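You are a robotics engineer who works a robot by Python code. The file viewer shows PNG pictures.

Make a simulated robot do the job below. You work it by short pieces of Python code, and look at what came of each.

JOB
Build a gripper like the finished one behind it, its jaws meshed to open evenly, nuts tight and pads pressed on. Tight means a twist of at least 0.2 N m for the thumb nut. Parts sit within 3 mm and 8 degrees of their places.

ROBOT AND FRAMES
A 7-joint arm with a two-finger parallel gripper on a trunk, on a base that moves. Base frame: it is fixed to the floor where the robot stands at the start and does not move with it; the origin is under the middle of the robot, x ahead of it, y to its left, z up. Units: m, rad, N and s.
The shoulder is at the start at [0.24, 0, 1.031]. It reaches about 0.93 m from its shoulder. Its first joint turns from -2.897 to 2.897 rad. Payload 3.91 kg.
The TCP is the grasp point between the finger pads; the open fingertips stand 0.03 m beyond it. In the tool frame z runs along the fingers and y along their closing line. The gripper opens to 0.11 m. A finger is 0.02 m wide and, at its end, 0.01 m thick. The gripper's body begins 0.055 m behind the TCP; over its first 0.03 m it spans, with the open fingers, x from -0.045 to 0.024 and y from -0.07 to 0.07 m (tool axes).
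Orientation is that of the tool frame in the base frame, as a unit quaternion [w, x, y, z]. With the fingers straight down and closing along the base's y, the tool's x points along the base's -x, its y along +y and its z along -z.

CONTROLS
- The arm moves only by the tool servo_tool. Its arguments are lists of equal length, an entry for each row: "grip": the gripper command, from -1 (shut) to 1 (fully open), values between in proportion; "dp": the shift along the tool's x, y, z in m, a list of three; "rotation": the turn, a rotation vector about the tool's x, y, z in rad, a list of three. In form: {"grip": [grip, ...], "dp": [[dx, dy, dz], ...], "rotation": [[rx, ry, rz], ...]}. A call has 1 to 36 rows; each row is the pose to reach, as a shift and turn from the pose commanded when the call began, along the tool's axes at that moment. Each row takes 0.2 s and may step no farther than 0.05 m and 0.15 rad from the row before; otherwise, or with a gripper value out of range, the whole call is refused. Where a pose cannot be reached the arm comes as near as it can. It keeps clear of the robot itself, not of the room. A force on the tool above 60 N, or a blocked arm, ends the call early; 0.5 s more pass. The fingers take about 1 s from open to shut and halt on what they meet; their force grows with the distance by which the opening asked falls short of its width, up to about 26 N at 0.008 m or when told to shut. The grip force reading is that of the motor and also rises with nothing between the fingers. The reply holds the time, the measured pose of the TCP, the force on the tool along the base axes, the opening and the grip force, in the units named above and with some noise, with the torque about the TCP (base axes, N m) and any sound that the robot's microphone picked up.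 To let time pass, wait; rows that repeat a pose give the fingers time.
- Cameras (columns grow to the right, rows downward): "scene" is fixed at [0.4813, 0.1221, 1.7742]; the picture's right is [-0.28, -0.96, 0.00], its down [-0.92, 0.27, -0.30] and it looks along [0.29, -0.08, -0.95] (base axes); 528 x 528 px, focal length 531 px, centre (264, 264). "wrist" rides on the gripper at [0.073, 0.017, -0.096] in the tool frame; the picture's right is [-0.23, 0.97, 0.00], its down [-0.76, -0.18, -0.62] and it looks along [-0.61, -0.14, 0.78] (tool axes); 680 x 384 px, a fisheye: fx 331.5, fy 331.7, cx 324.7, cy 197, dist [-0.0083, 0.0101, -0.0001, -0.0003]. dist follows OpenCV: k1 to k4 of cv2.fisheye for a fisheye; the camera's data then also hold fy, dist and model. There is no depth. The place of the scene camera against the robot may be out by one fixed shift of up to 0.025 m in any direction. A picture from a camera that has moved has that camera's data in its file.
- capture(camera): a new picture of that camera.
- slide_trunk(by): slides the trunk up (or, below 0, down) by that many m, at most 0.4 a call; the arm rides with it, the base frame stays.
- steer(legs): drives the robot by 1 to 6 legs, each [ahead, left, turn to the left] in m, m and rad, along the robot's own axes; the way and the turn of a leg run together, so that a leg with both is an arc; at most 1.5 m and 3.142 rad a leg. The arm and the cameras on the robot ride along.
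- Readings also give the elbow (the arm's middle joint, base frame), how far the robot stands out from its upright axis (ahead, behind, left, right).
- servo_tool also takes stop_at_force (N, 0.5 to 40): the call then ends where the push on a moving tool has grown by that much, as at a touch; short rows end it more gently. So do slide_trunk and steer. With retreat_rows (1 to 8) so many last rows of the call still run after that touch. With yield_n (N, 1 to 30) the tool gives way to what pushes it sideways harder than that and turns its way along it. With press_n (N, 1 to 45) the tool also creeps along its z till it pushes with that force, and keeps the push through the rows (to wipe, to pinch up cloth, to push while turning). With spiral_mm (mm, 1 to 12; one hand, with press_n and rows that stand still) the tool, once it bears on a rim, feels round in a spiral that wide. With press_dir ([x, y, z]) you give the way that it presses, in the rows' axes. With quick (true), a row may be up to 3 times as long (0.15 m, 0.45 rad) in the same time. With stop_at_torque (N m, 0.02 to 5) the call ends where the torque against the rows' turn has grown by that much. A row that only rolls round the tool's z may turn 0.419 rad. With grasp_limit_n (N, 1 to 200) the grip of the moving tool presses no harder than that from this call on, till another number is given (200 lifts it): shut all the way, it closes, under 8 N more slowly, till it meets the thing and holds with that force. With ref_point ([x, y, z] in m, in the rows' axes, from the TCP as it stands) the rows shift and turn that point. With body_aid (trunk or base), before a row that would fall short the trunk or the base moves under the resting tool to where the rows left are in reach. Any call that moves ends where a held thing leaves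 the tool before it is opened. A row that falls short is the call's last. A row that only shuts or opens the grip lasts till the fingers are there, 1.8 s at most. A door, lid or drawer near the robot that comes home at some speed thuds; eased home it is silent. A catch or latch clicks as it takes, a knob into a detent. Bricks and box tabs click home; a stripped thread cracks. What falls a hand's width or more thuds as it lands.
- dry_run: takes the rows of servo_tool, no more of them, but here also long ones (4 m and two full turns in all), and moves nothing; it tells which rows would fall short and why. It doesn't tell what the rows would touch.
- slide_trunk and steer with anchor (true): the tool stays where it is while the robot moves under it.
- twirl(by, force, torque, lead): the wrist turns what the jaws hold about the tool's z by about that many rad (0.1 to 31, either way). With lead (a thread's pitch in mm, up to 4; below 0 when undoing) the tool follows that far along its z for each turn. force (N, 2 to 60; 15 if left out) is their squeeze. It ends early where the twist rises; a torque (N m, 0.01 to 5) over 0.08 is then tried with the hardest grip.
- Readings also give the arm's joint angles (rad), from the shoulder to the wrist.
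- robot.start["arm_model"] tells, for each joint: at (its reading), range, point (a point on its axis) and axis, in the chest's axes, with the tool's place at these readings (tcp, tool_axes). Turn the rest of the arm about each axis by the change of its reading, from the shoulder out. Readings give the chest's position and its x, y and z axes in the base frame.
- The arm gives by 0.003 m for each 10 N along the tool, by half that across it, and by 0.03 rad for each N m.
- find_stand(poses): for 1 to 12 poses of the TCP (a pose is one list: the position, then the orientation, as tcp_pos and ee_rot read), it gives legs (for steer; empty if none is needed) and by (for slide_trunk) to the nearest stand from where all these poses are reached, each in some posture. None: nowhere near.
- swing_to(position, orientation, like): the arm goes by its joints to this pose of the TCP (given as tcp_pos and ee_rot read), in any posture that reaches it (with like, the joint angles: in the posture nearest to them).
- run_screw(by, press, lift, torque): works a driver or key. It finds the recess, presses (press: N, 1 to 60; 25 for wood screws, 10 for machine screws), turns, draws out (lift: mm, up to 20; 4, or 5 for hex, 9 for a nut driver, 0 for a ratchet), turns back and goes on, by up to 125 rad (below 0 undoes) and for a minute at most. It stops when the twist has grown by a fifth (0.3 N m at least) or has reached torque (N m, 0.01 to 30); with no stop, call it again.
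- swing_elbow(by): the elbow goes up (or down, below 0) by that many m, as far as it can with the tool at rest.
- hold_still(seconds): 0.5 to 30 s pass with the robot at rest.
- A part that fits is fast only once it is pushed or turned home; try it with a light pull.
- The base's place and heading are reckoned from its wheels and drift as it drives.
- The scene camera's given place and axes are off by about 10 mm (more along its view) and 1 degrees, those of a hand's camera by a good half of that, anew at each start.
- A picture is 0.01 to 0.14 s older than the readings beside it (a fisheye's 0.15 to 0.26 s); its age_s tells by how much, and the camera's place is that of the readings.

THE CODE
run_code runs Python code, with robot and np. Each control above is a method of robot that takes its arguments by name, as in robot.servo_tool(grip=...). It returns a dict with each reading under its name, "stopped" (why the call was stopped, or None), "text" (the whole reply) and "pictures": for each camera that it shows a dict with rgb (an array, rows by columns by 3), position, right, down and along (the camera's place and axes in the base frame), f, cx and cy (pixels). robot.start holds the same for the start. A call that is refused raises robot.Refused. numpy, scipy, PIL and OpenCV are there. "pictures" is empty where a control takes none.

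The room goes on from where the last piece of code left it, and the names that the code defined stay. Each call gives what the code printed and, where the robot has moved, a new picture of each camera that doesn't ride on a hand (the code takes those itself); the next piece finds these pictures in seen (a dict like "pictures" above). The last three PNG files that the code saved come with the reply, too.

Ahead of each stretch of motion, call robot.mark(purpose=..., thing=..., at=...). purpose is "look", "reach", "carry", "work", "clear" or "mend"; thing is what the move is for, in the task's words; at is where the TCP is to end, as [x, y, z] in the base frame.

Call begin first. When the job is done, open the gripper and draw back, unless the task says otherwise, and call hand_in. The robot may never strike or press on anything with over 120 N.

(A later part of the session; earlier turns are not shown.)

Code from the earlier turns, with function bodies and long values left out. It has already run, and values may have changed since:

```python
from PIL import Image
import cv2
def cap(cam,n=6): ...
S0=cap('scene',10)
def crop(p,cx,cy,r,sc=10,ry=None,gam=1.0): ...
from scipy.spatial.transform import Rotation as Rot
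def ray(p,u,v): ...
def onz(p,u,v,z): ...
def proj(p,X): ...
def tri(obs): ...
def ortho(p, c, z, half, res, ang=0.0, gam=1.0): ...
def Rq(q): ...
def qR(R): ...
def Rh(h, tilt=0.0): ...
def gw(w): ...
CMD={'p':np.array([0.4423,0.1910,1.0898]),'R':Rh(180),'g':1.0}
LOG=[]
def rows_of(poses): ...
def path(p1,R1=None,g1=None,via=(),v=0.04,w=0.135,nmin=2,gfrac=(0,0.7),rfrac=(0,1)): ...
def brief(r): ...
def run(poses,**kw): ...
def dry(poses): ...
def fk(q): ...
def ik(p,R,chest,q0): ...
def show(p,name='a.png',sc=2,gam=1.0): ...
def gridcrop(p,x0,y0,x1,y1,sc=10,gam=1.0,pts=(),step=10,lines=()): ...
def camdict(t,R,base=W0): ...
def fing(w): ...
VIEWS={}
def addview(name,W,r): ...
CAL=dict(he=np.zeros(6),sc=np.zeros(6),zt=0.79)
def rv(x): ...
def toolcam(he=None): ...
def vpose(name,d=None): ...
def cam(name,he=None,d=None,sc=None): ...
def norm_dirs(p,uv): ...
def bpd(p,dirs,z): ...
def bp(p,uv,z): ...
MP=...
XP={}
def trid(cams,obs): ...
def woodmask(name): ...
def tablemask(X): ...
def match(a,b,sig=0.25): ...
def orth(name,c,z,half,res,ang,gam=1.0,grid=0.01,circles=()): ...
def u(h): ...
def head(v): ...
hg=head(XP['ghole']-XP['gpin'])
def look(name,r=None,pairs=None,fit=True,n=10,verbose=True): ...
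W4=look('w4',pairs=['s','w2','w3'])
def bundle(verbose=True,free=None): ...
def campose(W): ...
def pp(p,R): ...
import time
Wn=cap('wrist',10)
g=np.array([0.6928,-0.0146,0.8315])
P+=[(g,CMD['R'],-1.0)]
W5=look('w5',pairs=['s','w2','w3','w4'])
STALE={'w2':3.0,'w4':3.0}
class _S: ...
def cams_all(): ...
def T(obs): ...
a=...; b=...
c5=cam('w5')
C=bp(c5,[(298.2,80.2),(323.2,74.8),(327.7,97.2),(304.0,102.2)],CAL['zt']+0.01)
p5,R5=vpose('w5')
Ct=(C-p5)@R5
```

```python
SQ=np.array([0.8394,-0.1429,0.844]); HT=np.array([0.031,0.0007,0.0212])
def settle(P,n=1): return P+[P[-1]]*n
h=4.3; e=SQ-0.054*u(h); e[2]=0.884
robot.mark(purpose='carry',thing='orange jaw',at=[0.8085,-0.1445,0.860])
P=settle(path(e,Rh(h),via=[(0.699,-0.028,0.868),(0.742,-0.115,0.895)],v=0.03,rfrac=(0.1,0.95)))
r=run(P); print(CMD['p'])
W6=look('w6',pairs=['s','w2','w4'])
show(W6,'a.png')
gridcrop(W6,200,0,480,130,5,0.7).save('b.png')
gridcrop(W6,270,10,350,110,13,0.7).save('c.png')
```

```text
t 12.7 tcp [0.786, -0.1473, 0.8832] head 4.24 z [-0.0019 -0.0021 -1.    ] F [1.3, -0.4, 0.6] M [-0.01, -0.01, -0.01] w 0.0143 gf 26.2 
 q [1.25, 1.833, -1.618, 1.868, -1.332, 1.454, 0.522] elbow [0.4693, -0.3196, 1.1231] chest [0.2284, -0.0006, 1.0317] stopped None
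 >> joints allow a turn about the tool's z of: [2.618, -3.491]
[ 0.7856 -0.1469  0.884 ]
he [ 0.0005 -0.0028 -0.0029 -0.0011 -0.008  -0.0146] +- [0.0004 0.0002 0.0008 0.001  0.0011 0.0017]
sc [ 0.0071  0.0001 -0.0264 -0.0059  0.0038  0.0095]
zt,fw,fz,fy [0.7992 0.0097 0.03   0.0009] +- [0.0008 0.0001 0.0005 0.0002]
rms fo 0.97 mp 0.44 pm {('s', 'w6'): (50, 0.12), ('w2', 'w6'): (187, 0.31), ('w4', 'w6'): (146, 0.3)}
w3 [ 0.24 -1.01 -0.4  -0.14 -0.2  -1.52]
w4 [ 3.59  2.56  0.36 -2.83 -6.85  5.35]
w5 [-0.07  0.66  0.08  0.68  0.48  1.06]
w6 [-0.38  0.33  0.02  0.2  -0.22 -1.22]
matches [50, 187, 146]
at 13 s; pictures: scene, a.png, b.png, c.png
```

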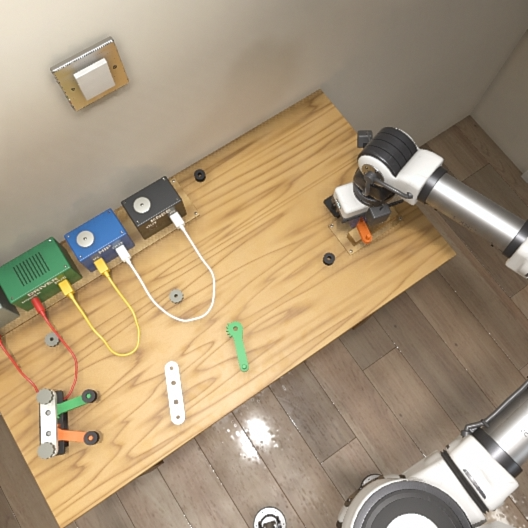

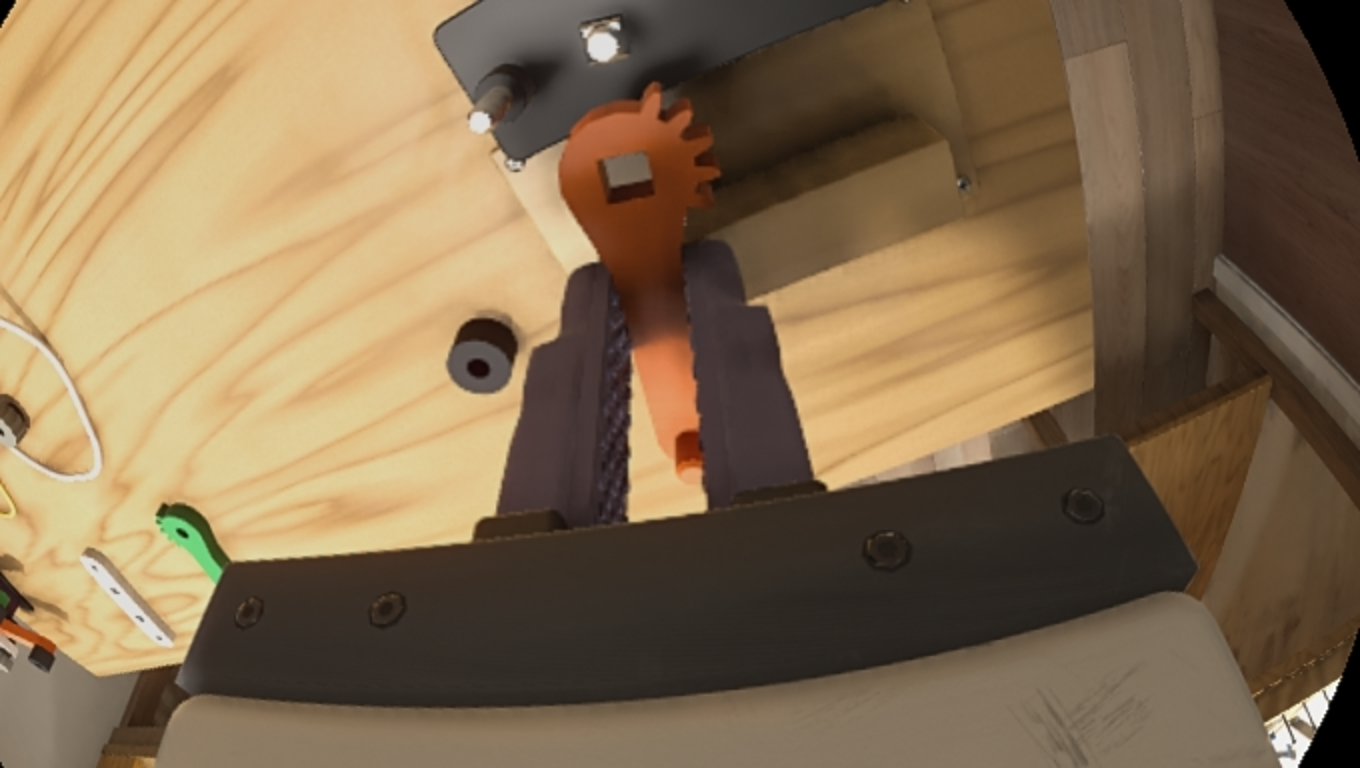

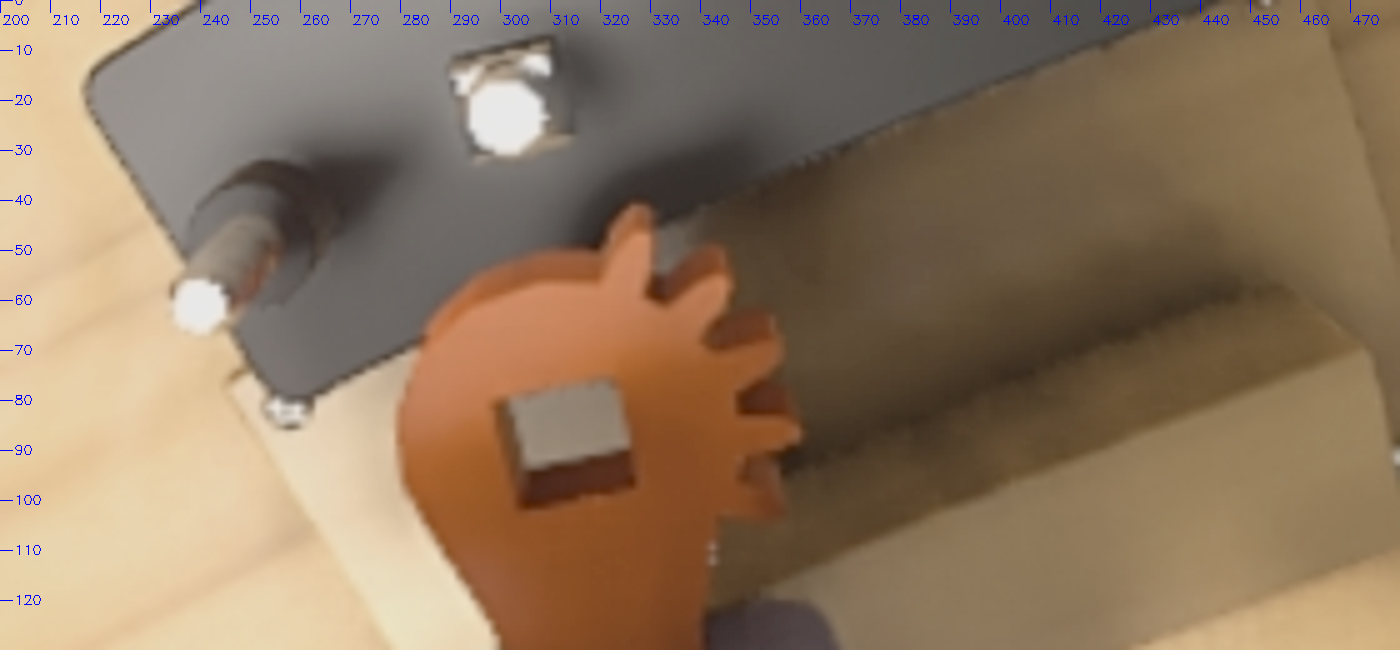

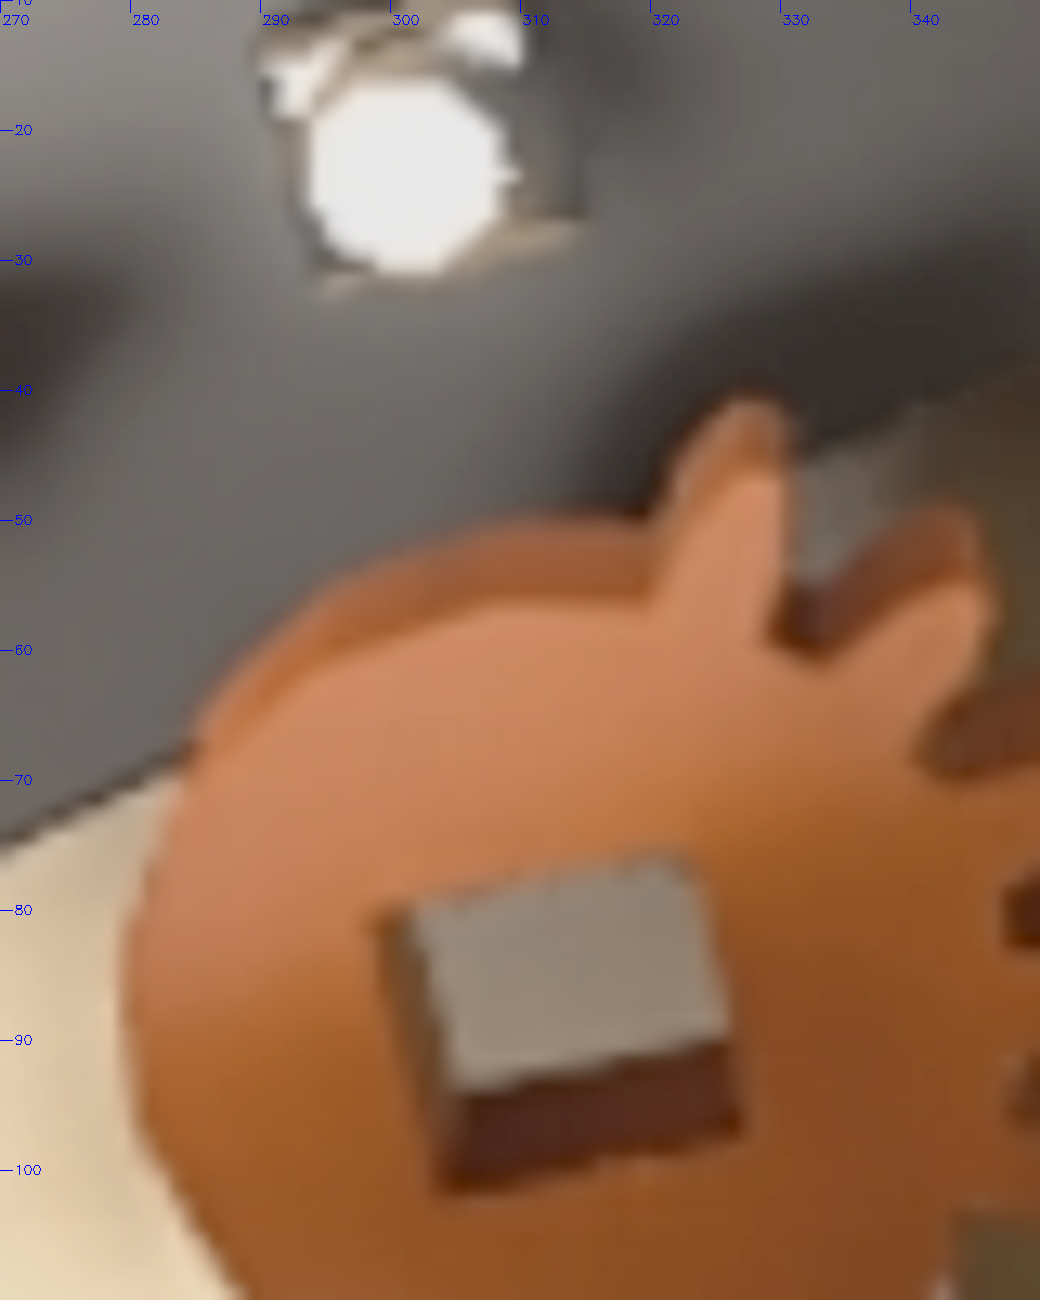

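```python
MP['sq']={'w5':(641.5,247.5),'s':(345.9,196.2),'w6':(301.2,23.4)}
MP['studL']={'w5':(652.5,247.5),'s':(336.0,200.7),'w6':(240.0,61.2)}
MP['screwA']['w6']=(257.6,82.0)
MP['pad1']['w6']=(239.3,184.2); MP['pad1']['w5']=(478.6,216.2)
bundle()
for k in['sq','studL','screwA','pad1']: print(k,*T(MP[k]))
p6,R6=vpose('w6'); print(pp(p6,R6))
Image.fromarray(np.hstack([orth('w6',XP['sq'],z,0.012,0.00004,4.3,0.7,grid=0.0042) for z in(0.8285,0.838)])).save('a.png')
E=bp(cam('w6'),[(262,79.5),(283,69.3),(340,42),(360,33.5),(400,17),(440,1.5)],0.8285); print(E,head(E[-1]-E[0])+90)
Image.fromarray(orth('w6',(0.81,-0.165),0.8285,0.075,0.000125,18.3,0.7)).save('b.png')
```

```text
he [ 0.0005 -0.0028 -0.0029 -0.0011 -0.008  -0.0146] +- [0.0004 0.0002 0.0008 0.001  0.0011 0.0017]
sc [ 0.0066 -0.0004 -0.0266 -0.0054  0.0032  0.0095]
zt,fw,fz,fy [0.7992 0.0097 0.03   0.0009] +- [0.0008 0.0001 0.0005 0.0002]
rms fo 0.96 mp 0.54 pm {('s', 'w6'): (50, 0.12), ('w2', 'w6'): (187, 0.31), ('w4', 'w6'): (146, 0.3)}
w3 [ 0.25 -0.99 -0.39 -0.2  -0.24 -1.47]
w4 [ 3.6   2.58  0.37 -2.94 -6.87  5.37]
w5 [-0.06  0.68  0.09  0.56  0.47  1.09]
w6 [-0.4   0.3  -0.    0.48 -0.47 -1.29]
sq [ 0.8399 -0.1431  0.8439] [0.64 0.45 0.14]
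studL [ 0.8318 -0.1186  0.8583] [0.42 0.11 0.2 ]
screwA [ 0.8052 -0.1095  0.8037] [0.35 0.62 0.4 ]
pad1 [ 0.7428 -0.0827  0.8129] [0.37 0.04 0.15 0.24]
[ 0.7859 -0.1465  0.8836] h 4.26 z [-0.0015 -0.0023]
[[ 0.8136 -0.1183  0.8285]
 [ 0.8169 -0.1295  0.8285]
 [ 0.8262 -0.1579  0.8285]
 [ 0.8292 -0.1675  0.8285]
 [ 0.8356 -0.1866  0.8285]
 [ 0.8424 -0.2062  0.8285]] 18.150382740737385
at 13 s; pictures: a.png, b.png
```

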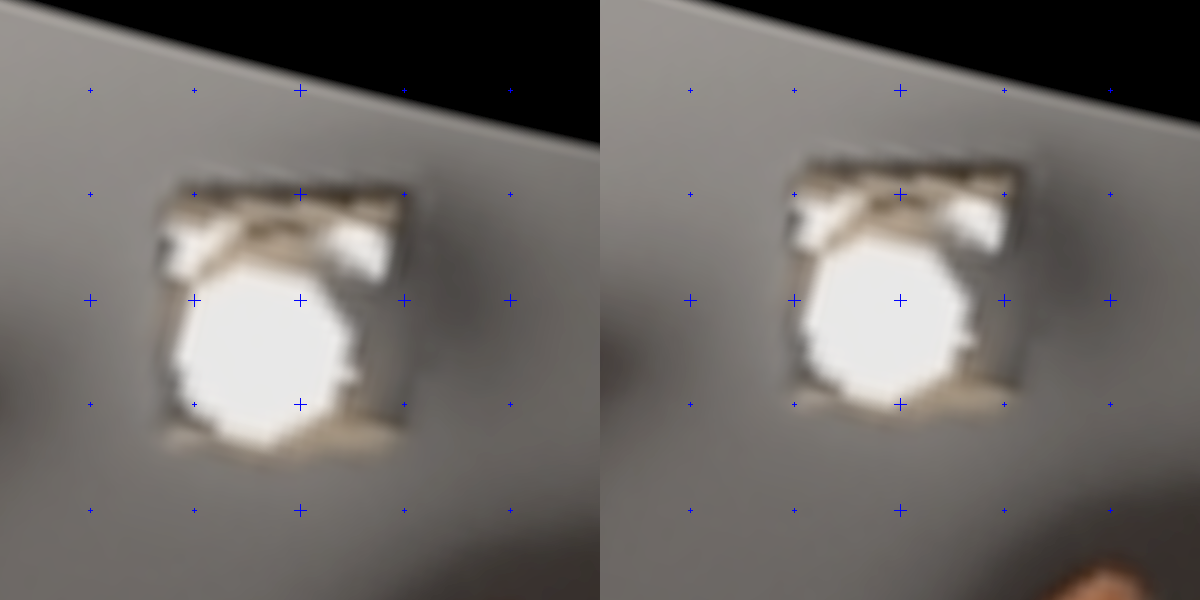

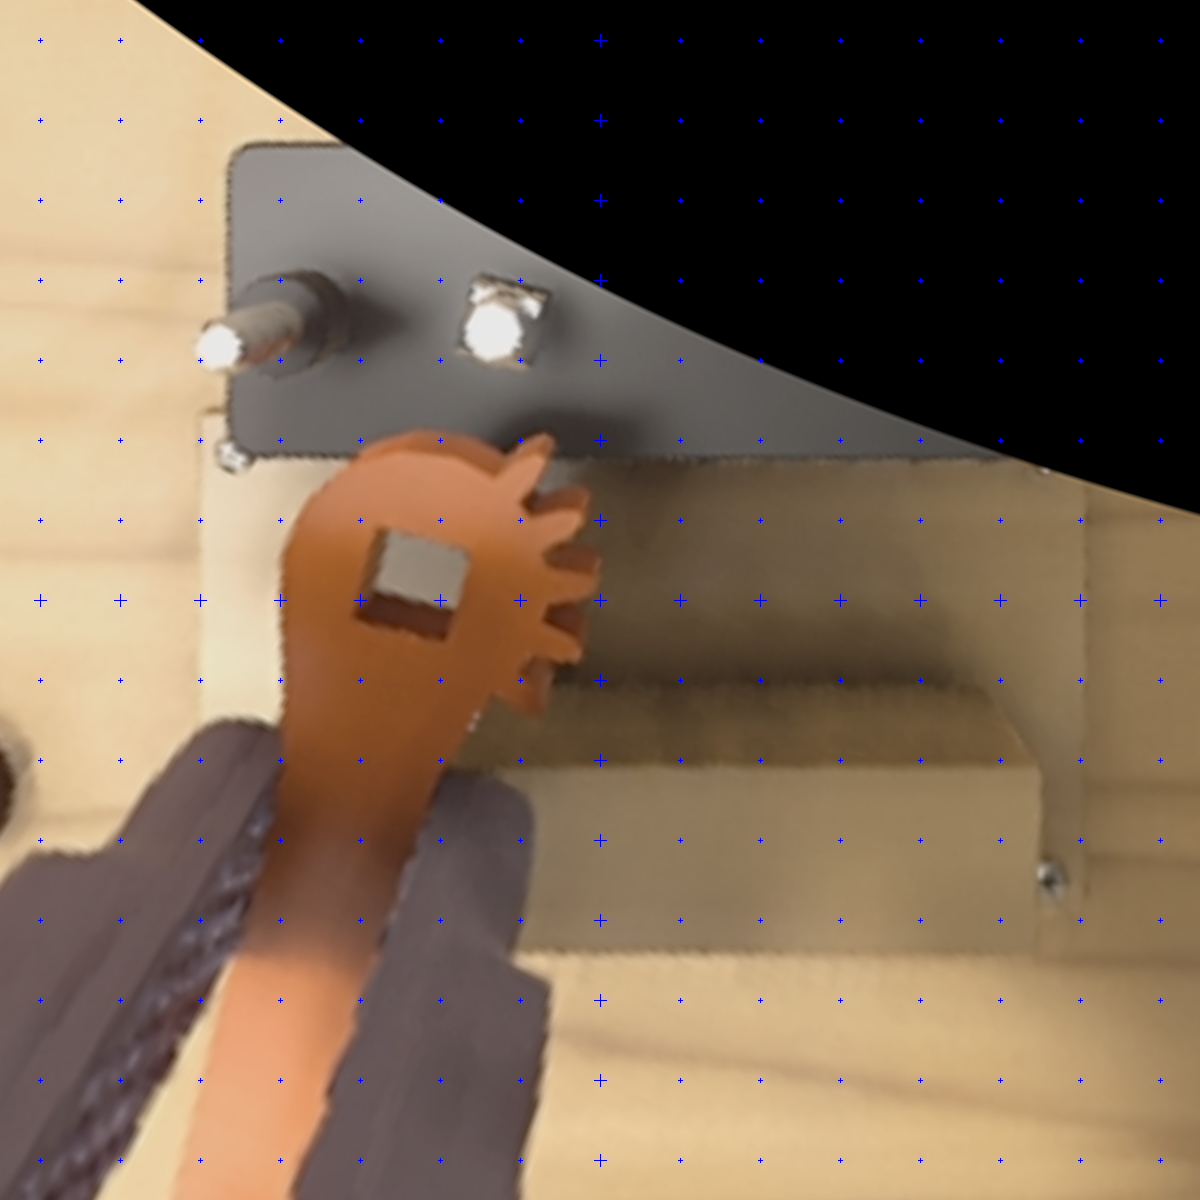

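```python
SQ=XP['sq'].copy(); HT=np.array([0.031,0.0007,0.0212]); HB=HT+[0,0,0.01]
p,R=vpose('w6')
d=SQ+[0,0,0.002]-(p+R@HB); print(d)
r=run(settle(path(CMD['p']+d,v=0.012,nmin=3)))
def look(name,r=None,pairs=None,n=10,free=True,verbose=True):
    W=cap('wrist',n); addview(name,W,r or LOG[-1])
    for it in range(3):
        m=[match(a,name) for a in (pairs or ['s'])]; bundle(it==2 and verbose,free=[name] if free else None)
    print('matches',m,'pose',pp(*vpose(name)))
    return W
W7=look('w7',pairs=['s','w2','w6'])
p,R=vpose('w7'); print('hole-shaft',p+R@HB-SQ)
def circ(c,r,n=40): a=np.linspace(0,2*np.pi,n); return np.array(c)+r*np.stack([np.cos(a),np.sin(a),0*a],1)
c7=cam('w7')
gridcrop(W7,210,10,480,140,5,0.7,proj(c7,[SQ,XP['studL']]),lines=[proj(c7,circ(SQ,0.0032))]).save('a.png')
gridcrop(W7,285,60,345,115,16,0.7,proj(c7,[SQ]),lines=[proj(c7,circ(SQ,0.0032))]).save('b.png')
```

```text
[ 0.023   0.0018 -0.0064]
t 13.8 tcp [0.8095, -0.144, 0.8778] head 4.24 z [-0.0019 -0.0021 -1.    ] F [-0.1, 0.1, -0.2] M [-0.01, 0.0, 0.02] w 0.0143 gf 26.3 
 q [1.189, 1.82, -1.639, 1.791, -1.342, 1.456, 0.504] elbow [0.4941, -0.3097, 1.1185] chest [0.2284, -0.0007, 1.0317] stopped None
 >> joints allow a turn about the tool's z of: [2.618, -3.491]
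sd [0.0381 0.041  0.0376 0.1804 0.3232 0.1479]
rms fo 0.96 mp 0.54 pm {('s', 'w7'): (50, 0.11), ('w2', 'w7'): (172, 0.31), ('w6', 'w7'): (490, 0.2)}
w4 [ 3.6   2.58  0.37 -2.94 -6.87  5.37]
w5 [-0.06  0.68  0.09  0.56  0.47  1.09]
w6 [-0.4   0.3  -0.    0.48 -0.47 -1.29]
w7 [-0.54  0.83  0.11  0.58 -0.3   0.06]
matches [50, 172, 490] pose [ 0.8088 -0.1438  0.8783] h 4.31 z [-0.001  -0.0029]
hole-shaft [-0.0001  0.0009  0.0031]
at 14 s; pictures: scene, a.png, b.png
```

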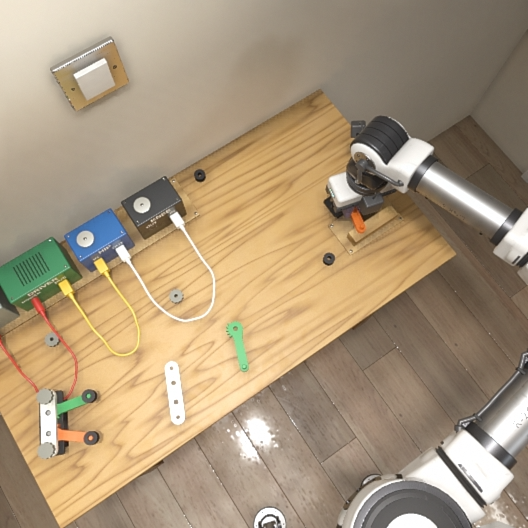

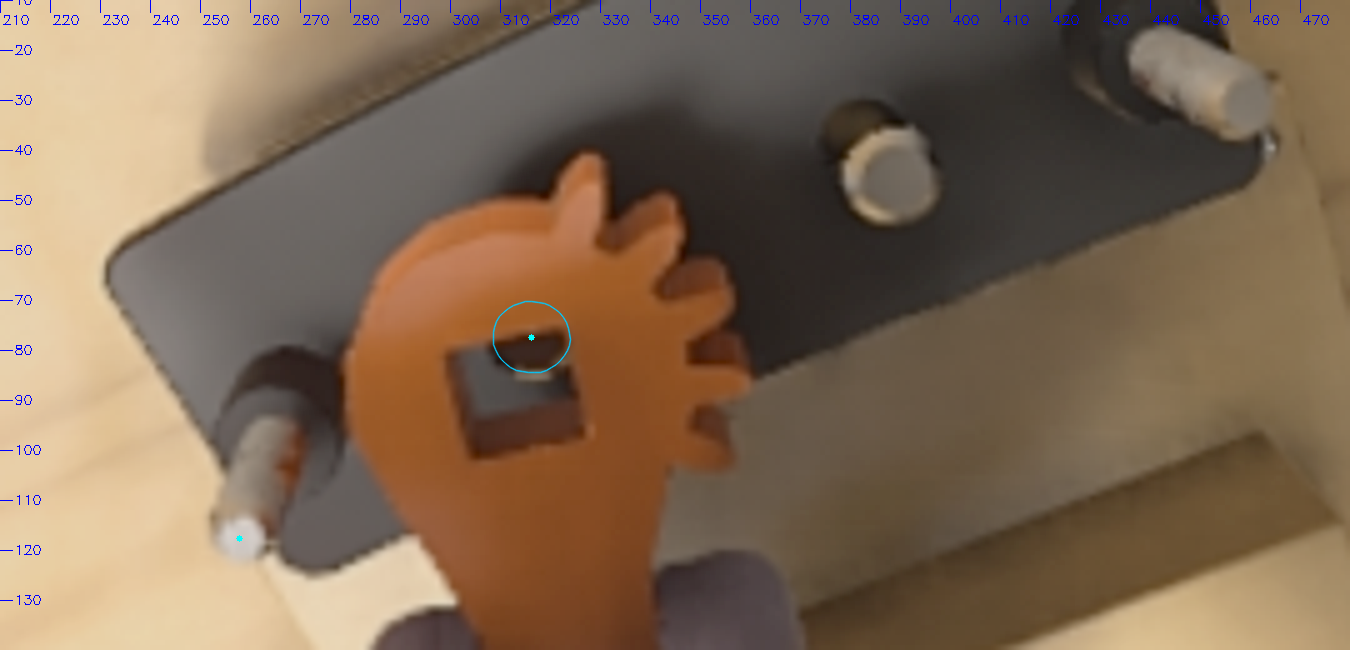

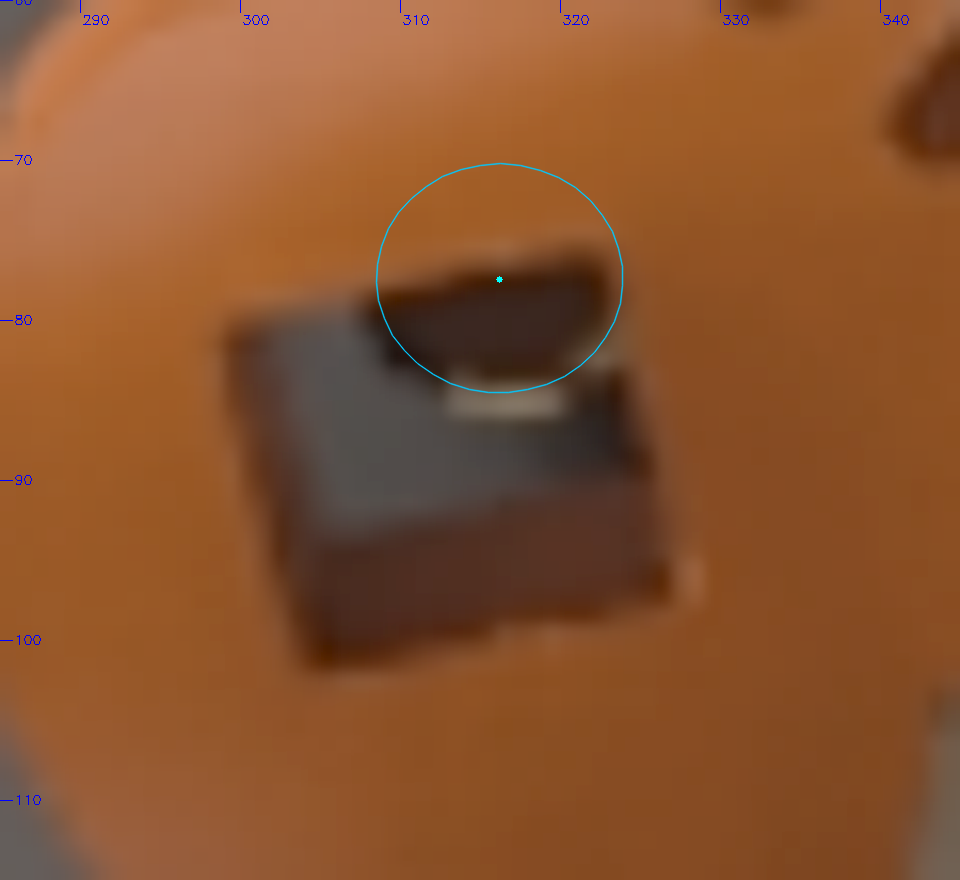

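```python
MP['rd']={'w5':(644,266),'s':(360,187.3),'w7':(389.0,45.8)}
MP['studR']={'w5':(654.5,292),'s':(371.9,177.9),'w7':(459.2,31.0)}
MP['studL']['w7']=(258,117.6)
p0=CMD['p']+[0.0001,-0.0009,0]
robot.mark(purpose='carry',thing='orange jaw',at=[0.8088,-0.1447,0.8597])
P=[(p0-[0,0,dz],CMD['R'],-1.0) for dz in [0.001,0.0025,0.0045,0.0065,0.0085,0.0105,0.013,0.0155,0.0175,0.019,0.0198]]
r=run(P,stop_at_force=4)
W8=look('w8',pairs=['s','w6','w7'],verbose=False)
p,R=vpose('w8'); print('hole-shaft',p+R@HB-SQ,(p+R@HB)[2])
c=cam('w8')
gridcrop(W8,200,10,480,250,5,0.7,proj(c,[SQ,XP['studL']]),lines=[proj(c,circ(SQ,0.0032))]).save('a.png')
```

```text
t 15.8 tcp [0.8091, -0.1458, 0.8687] head 4.13 z [ 0.0081 -0.0017 -1.    ] F [2.9, -0.6, 0.2] M [-0.07, -0.09, 0.02] w 0.0143 gf 26.1 
 q [1.194, 1.81, -1.651, 1.799, -1.361, 1.435, 0.51] elbow [0.4876, -0.3121, 1.1136] chest [0.2286, -0.0007, 1.0316] stopped stopped in row 7: the force on the tool changed by as much as was asked; the commanded pose now lies on the row's line, as far along as the tool got
 >> joints allow a turn about the tool's z of: [2.618, -3.491]
 >> stopped in row 7: the force on the tool changed by as much as was asked; the commanded pose now lies on the row's line, as far along as the tool got
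matches [41, 441, 521] pose [ 0.8091 -0.1448  0.8691] h 4.25 z [ 0.0075 -0.0016]
hole-shaft [ 0.0004 -0.0002 -0.0058] 0.8380900395456026
at 16 s; pictures: scene, a.png
```

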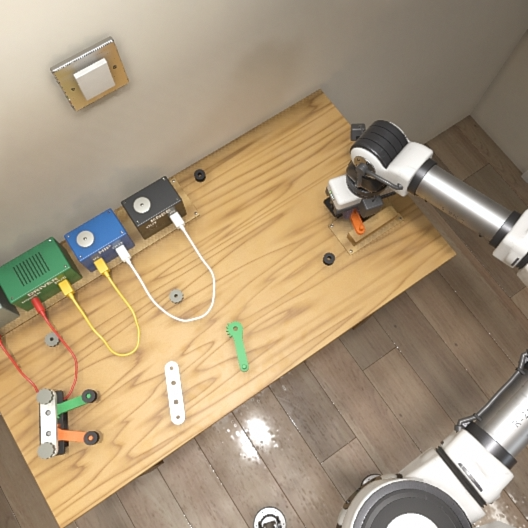

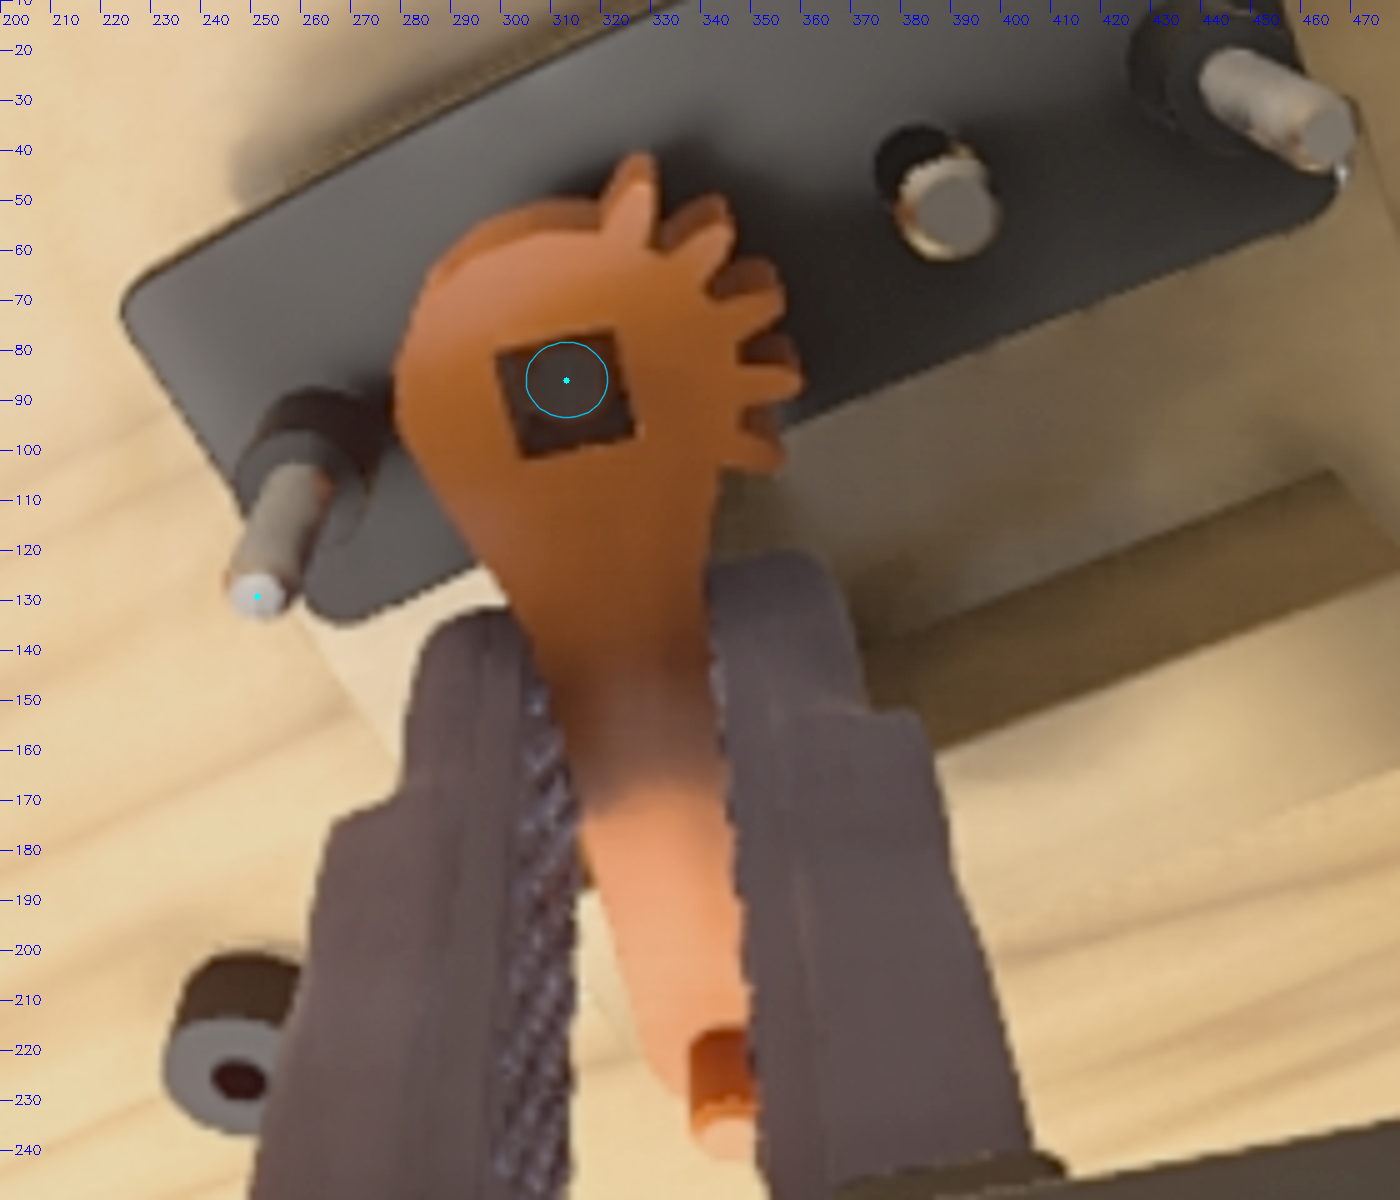

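```python
CMD['p']=np.array([p0[0],p0[1],r['tcp_pos'][2]]); CMD['R']=P[-1][1]
def run(poses,**kw):
    s0=(CMD['p'].copy(),CMD['R'].copy(),CMD['g'])
    r=robot.servo_tool(**rows_of(poses),**kw); LOG.append(r)
    CMD['g']=poses[-1][2]
    if 'press_n' in kw or 'yield_n' in kw:
        CMD['p']=np.array(r['tcp_pos']); CMD['R']=Rq(r['ee_rot'])
    elif r['stopped']:
        m=np.array(r['tcp_pos']); Q=[s0]+list(poses); best=(9,None,None)
        for a,b in zip(Q[:-1],Q[1:]):
            dd=b[0]-a[0]; t=np.clip((m-a[0])@dd/max(dd@dd,1e-12),0,1); x=a[0]+t*dd
            if np.linalg.norm(x-m)<best[0]: best=(np.linalg.norm(x-m),x,a[1]@rv(t*Rot.from_matrix(a[1].T@b[1]).as_rotvec()))
        CMD['p'],CMD['R']=best[1],best[2]
    else:
        CMD['p'],CMD['R']=np.array(poses[-1][0]),poses[-1][1]
    brief(r); print(' cmd',pp(CMD['p'],CMD['R'])); return r
r=robot.hold_still(seconds=0.5); LOG.append(r); brief(r); print(CMD['p'])
W9=look('w9',pairs=['s','w6','w7'],verbose=False,n=20)
p,R=vpose('w9'); print('hole-shaft',p+R@HB-SQ,(p+R@HB)[2])
c=cam('w9')
im=np.clip(W9['f32']*3,0,255).astype(np.uint8)
gridcrop(im,285,60,345,115,16,1,proj(c,[SQ]),lines=[proj(c,circ(SQ,0.0032))]).save('a.png')
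```

```text
t 16.3 tcp [0.8092, -0.1453, 0.8702] head 4.24 z [ 0.0059  0.0022 -1.    ] F [4.9, 1.0, 0.9] M [0.03, -0.14, 0.04] w 0.0143 gf 25.8 
 q [1.196, 1.81, -1.649, 1.798, -1.356, 1.438, 0.506] elbow [0.4882, -0.3114, 1.1133] chest [0.2286, -0.0006, 1.0317] stopped None
 >> mean force: [4.06, 0.51, 0.21]
[ 0.8087 -0.1461  0.8687]
matches [39, 457, 537] pose [ 0.8086 -0.145   0.87  ] h 4.29 z [0.0074 0.0004]
hole-shaft [-0.0001 -0.0002 -0.0049] 0.8389935823681022
at 16 s; pictures: scene, a.png
```

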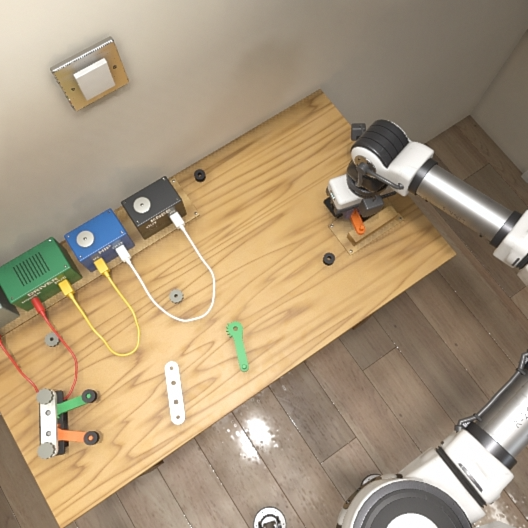

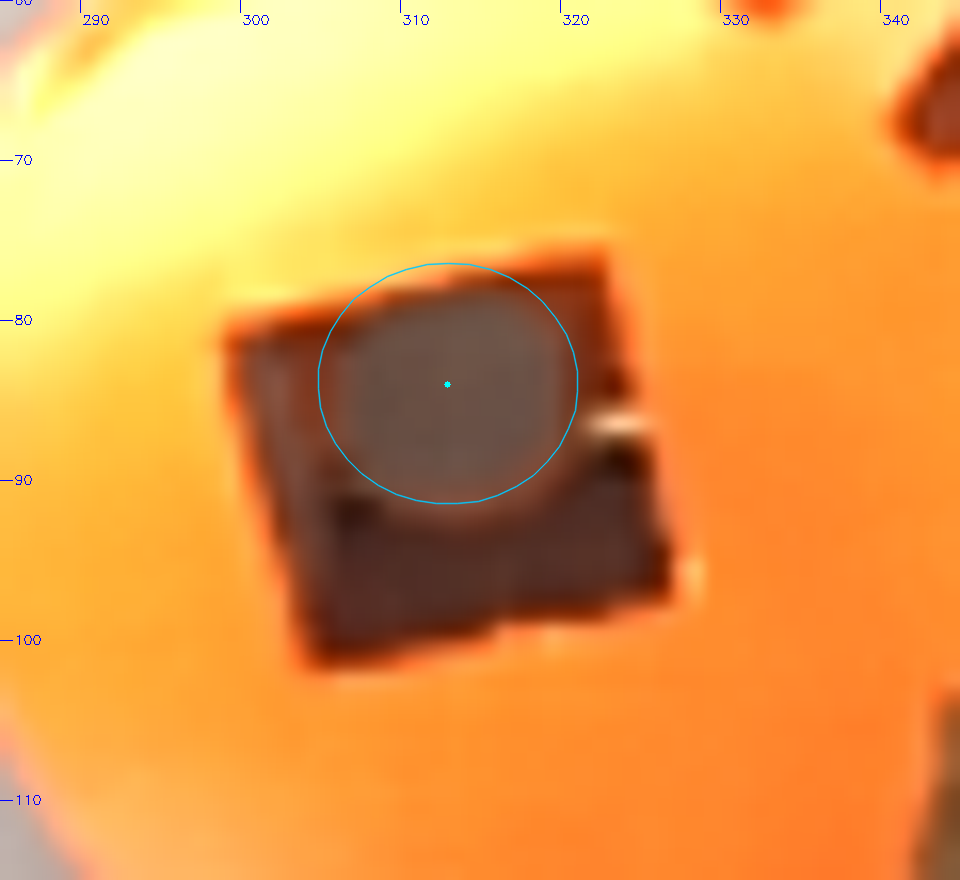

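```python
CMD['p'][2]=0.8697
p0=CMD['p']+[0.0009,0.0001,0]
P=[(p0-[0,0,dz],CMD['R'],-1.0) for dz in [0.0003,0.0013,0.0025,0.004,0.0055,0.007,0.0083,0.0093,0.0100]]
r=run(P,stop_at_force=7)
W=look('w10',pairs=['s','w6','w7'],verbose=False)
p,R=vpose('w10'); print('hole-shaft',p+R@HB-SQ,(p+R@HB)[2])
c=cam('w10')
gridcrop(W,200,10,480,250,5,0.7,proj(c,[SQ,XP['studL']]),lines=[proj(c,circ(SQ,0.0032))]).save('a.png')
```

```text
t 18.4 tcp [0.8101, -0.1457, 0.8608] head 4.36 z [-0.0001  0.002  -1.    ] F [-0.2, -0.7, 3.6] M [0.01, -0.03, 0.03] w 0.0143 gf 26.3 
 q [1.187, 1.798, -1.665, 1.792, -1.368, 1.429, 0.506] elbow [0.4941, -0.3127, 1.1062] chest [0.2281, -0.0006, 1.0318] stopped None
 >> joints allow a turn about the tool's z of: [2.618, -3.491]
 cmd [ 0.8096 -0.146   0.8597] h 4.30 z [0. 0.]
matches [35, 389, 463] pose [ 0.8093 -0.1449  0.861 ] h 4.28 z [0.0013 0.0014]
hole-shaft [ 0.0005 -0.0001 -0.014 ] 0.8298513576238974
at 18 s; pictures: scene, a.png
```

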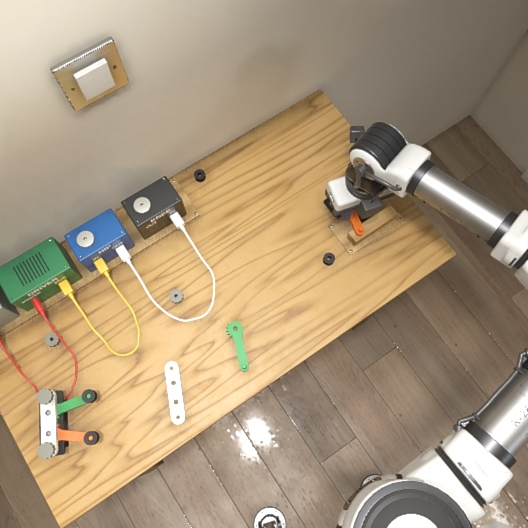

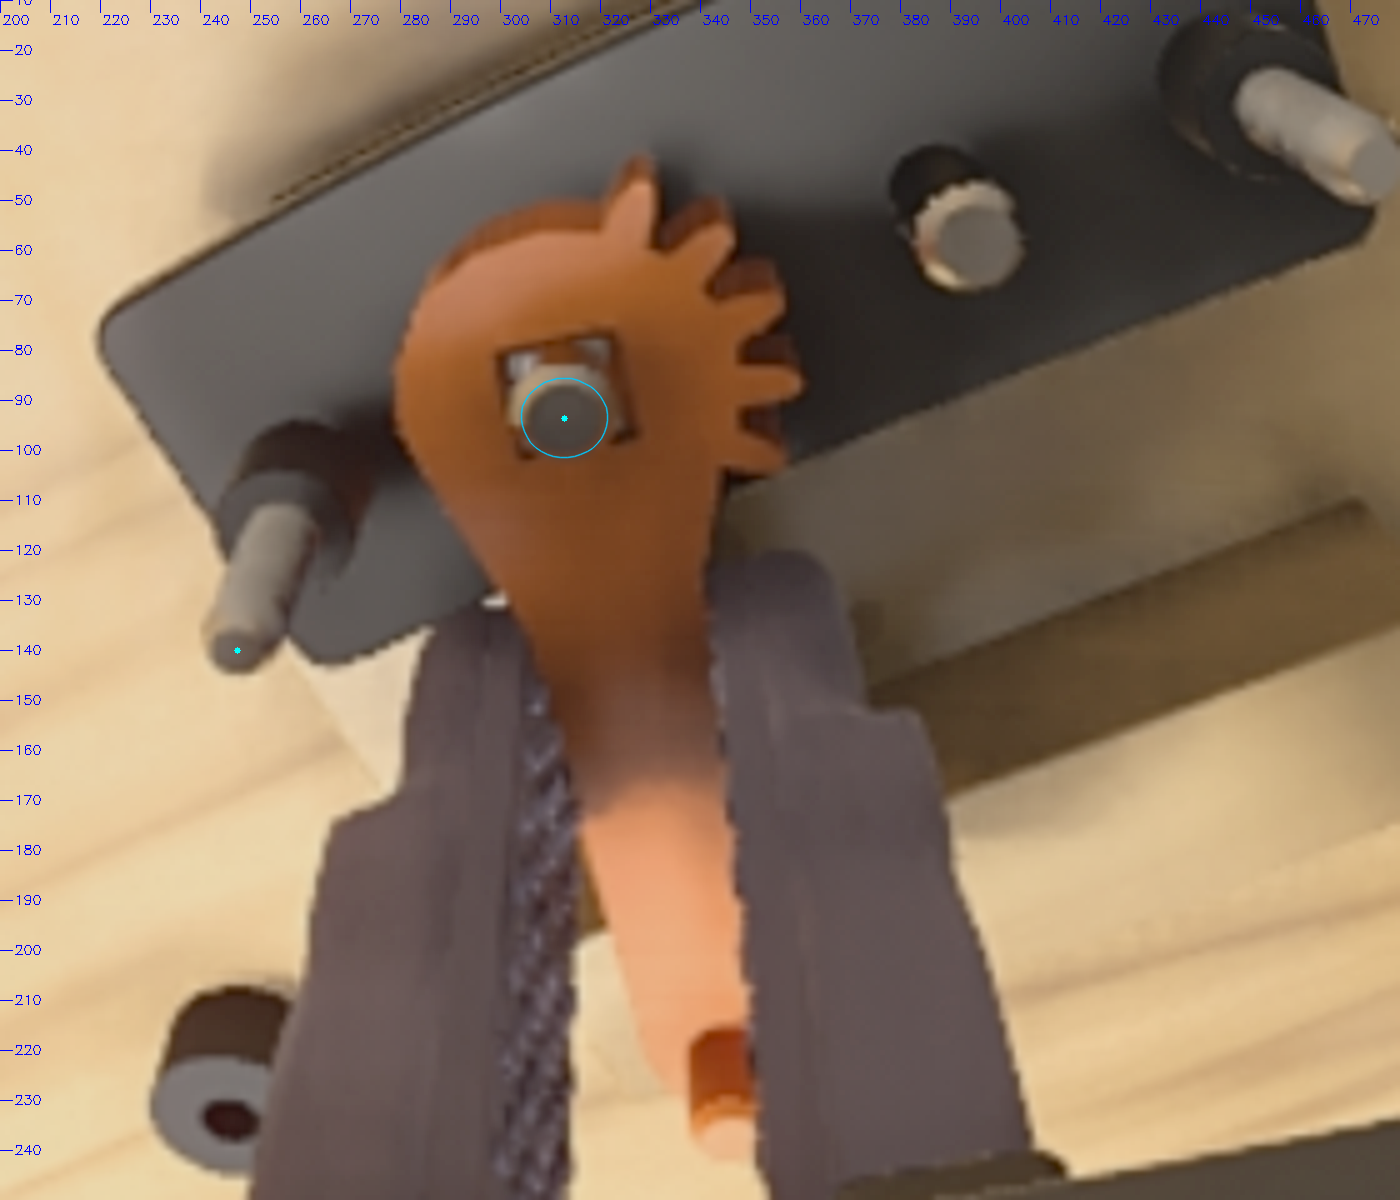

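```python
MP['rd']['w10']=(395.0,58.7); MP['studR']['w10']=(474.8,44.0); MP['studL']['w10']=(247.3,140.0); MP['sq']['w10']=(312.7,94.2)
def scene_check(name='c.png'):
    S=cap('scene',3); d=np.abs(S['f32']-S0['f32']).max(2); return S
robot.mark(purpose='clear',thing='orange jaw',at=[0.8096,-0.146,0.89])
g=XP['ghole']-0.031*u(hg); print(g,hg)
run([(CMD['p'],CMD['R'],gw(0.03))])
robot.mark(purpose='reach',thing='green jaw',at=[g[0],g[1],0.8315])
p0=CMD['p'].copy()
P=settle(path([g[0],g[1]-0.0005,0.846],Rh(hg),gw(0.034),via=[p0+[-0.001,0,0.022],p0+[-0.025,0.025,0.045],(g[0]+0.03,g[1]-0.04,0.885)],v=0.04,gfrac=(0.3,0.7),rfrac=(0.2,0.9)))
dry(P); r=run(P)
W=look('w11',pairs=['s','w1','w2'],verbose=False)
p,R=vpose('w11'); print('hole in tool',R.T@(XP['ghole']-p))
c=cam('w11')
gridcrop(W,230,20,430,240,5,0.7,proj(c,[XP['ghole'],XP['gpin']])).save('a.png'); show(W,'b.png')
```

```text
[0.6328 0.1196 0.809 ] -2.288700846623638
t 19.6 tcp [0.8101, -0.1455, 0.8608] head 4.24 z [-0.002  -0.0001 -1.    ] F [-0.7, 0.5, -0.1] M [0.0, 0.02, -0.03] w 0.0301 gf 0.1 
 q [1.187, 1.798, -1.665, 1.794, -1.367, 1.431, 0.508] elbow [0.4941, -0.3127, 1.1062] chest [0.2284, -0.0006, 1.0317] stopped None
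 >> mean force: [0.09, 0.1, 0.17]
 >> joints allow a turn about the tool's z of: [2.618, -3.491]
 cmd [ 0.8096 -0.146   0.8597] h 4.30 z [0. 0.]
14 rows; every row is in reach
t 22.8 tcp [0.6322, 0.1197, 0.8456] head -2.18 z [ 0.002 -0.002 -1.   ] F [-0.6, -0.1, 0.3] M [-0.01, -0.02, 0.04] w 0.0333 gf 0.1 
 q [0.82, 1.881, -1.63, 2.398, -1.401, 1.306, 1.587] elbow [0.5856, -0.2234, 1.1396] chest [0.2284, -0.0006, 1.0318] stopped None
 >> joints allow a turn about the tool's z of: [1.396, -4.538]
 cmd [0.6328 0.1191 0.846 ] h -2.29 z [0. 0.]
matches [26, 48, 99] pose [0.6328 0.1201 0.8449] h -2.29 z [ 0.0012 -0.0006]
hole in tool [0.031  0.0005 0.0359]
at 23 s; pictures: scene, a.png, b.png
```

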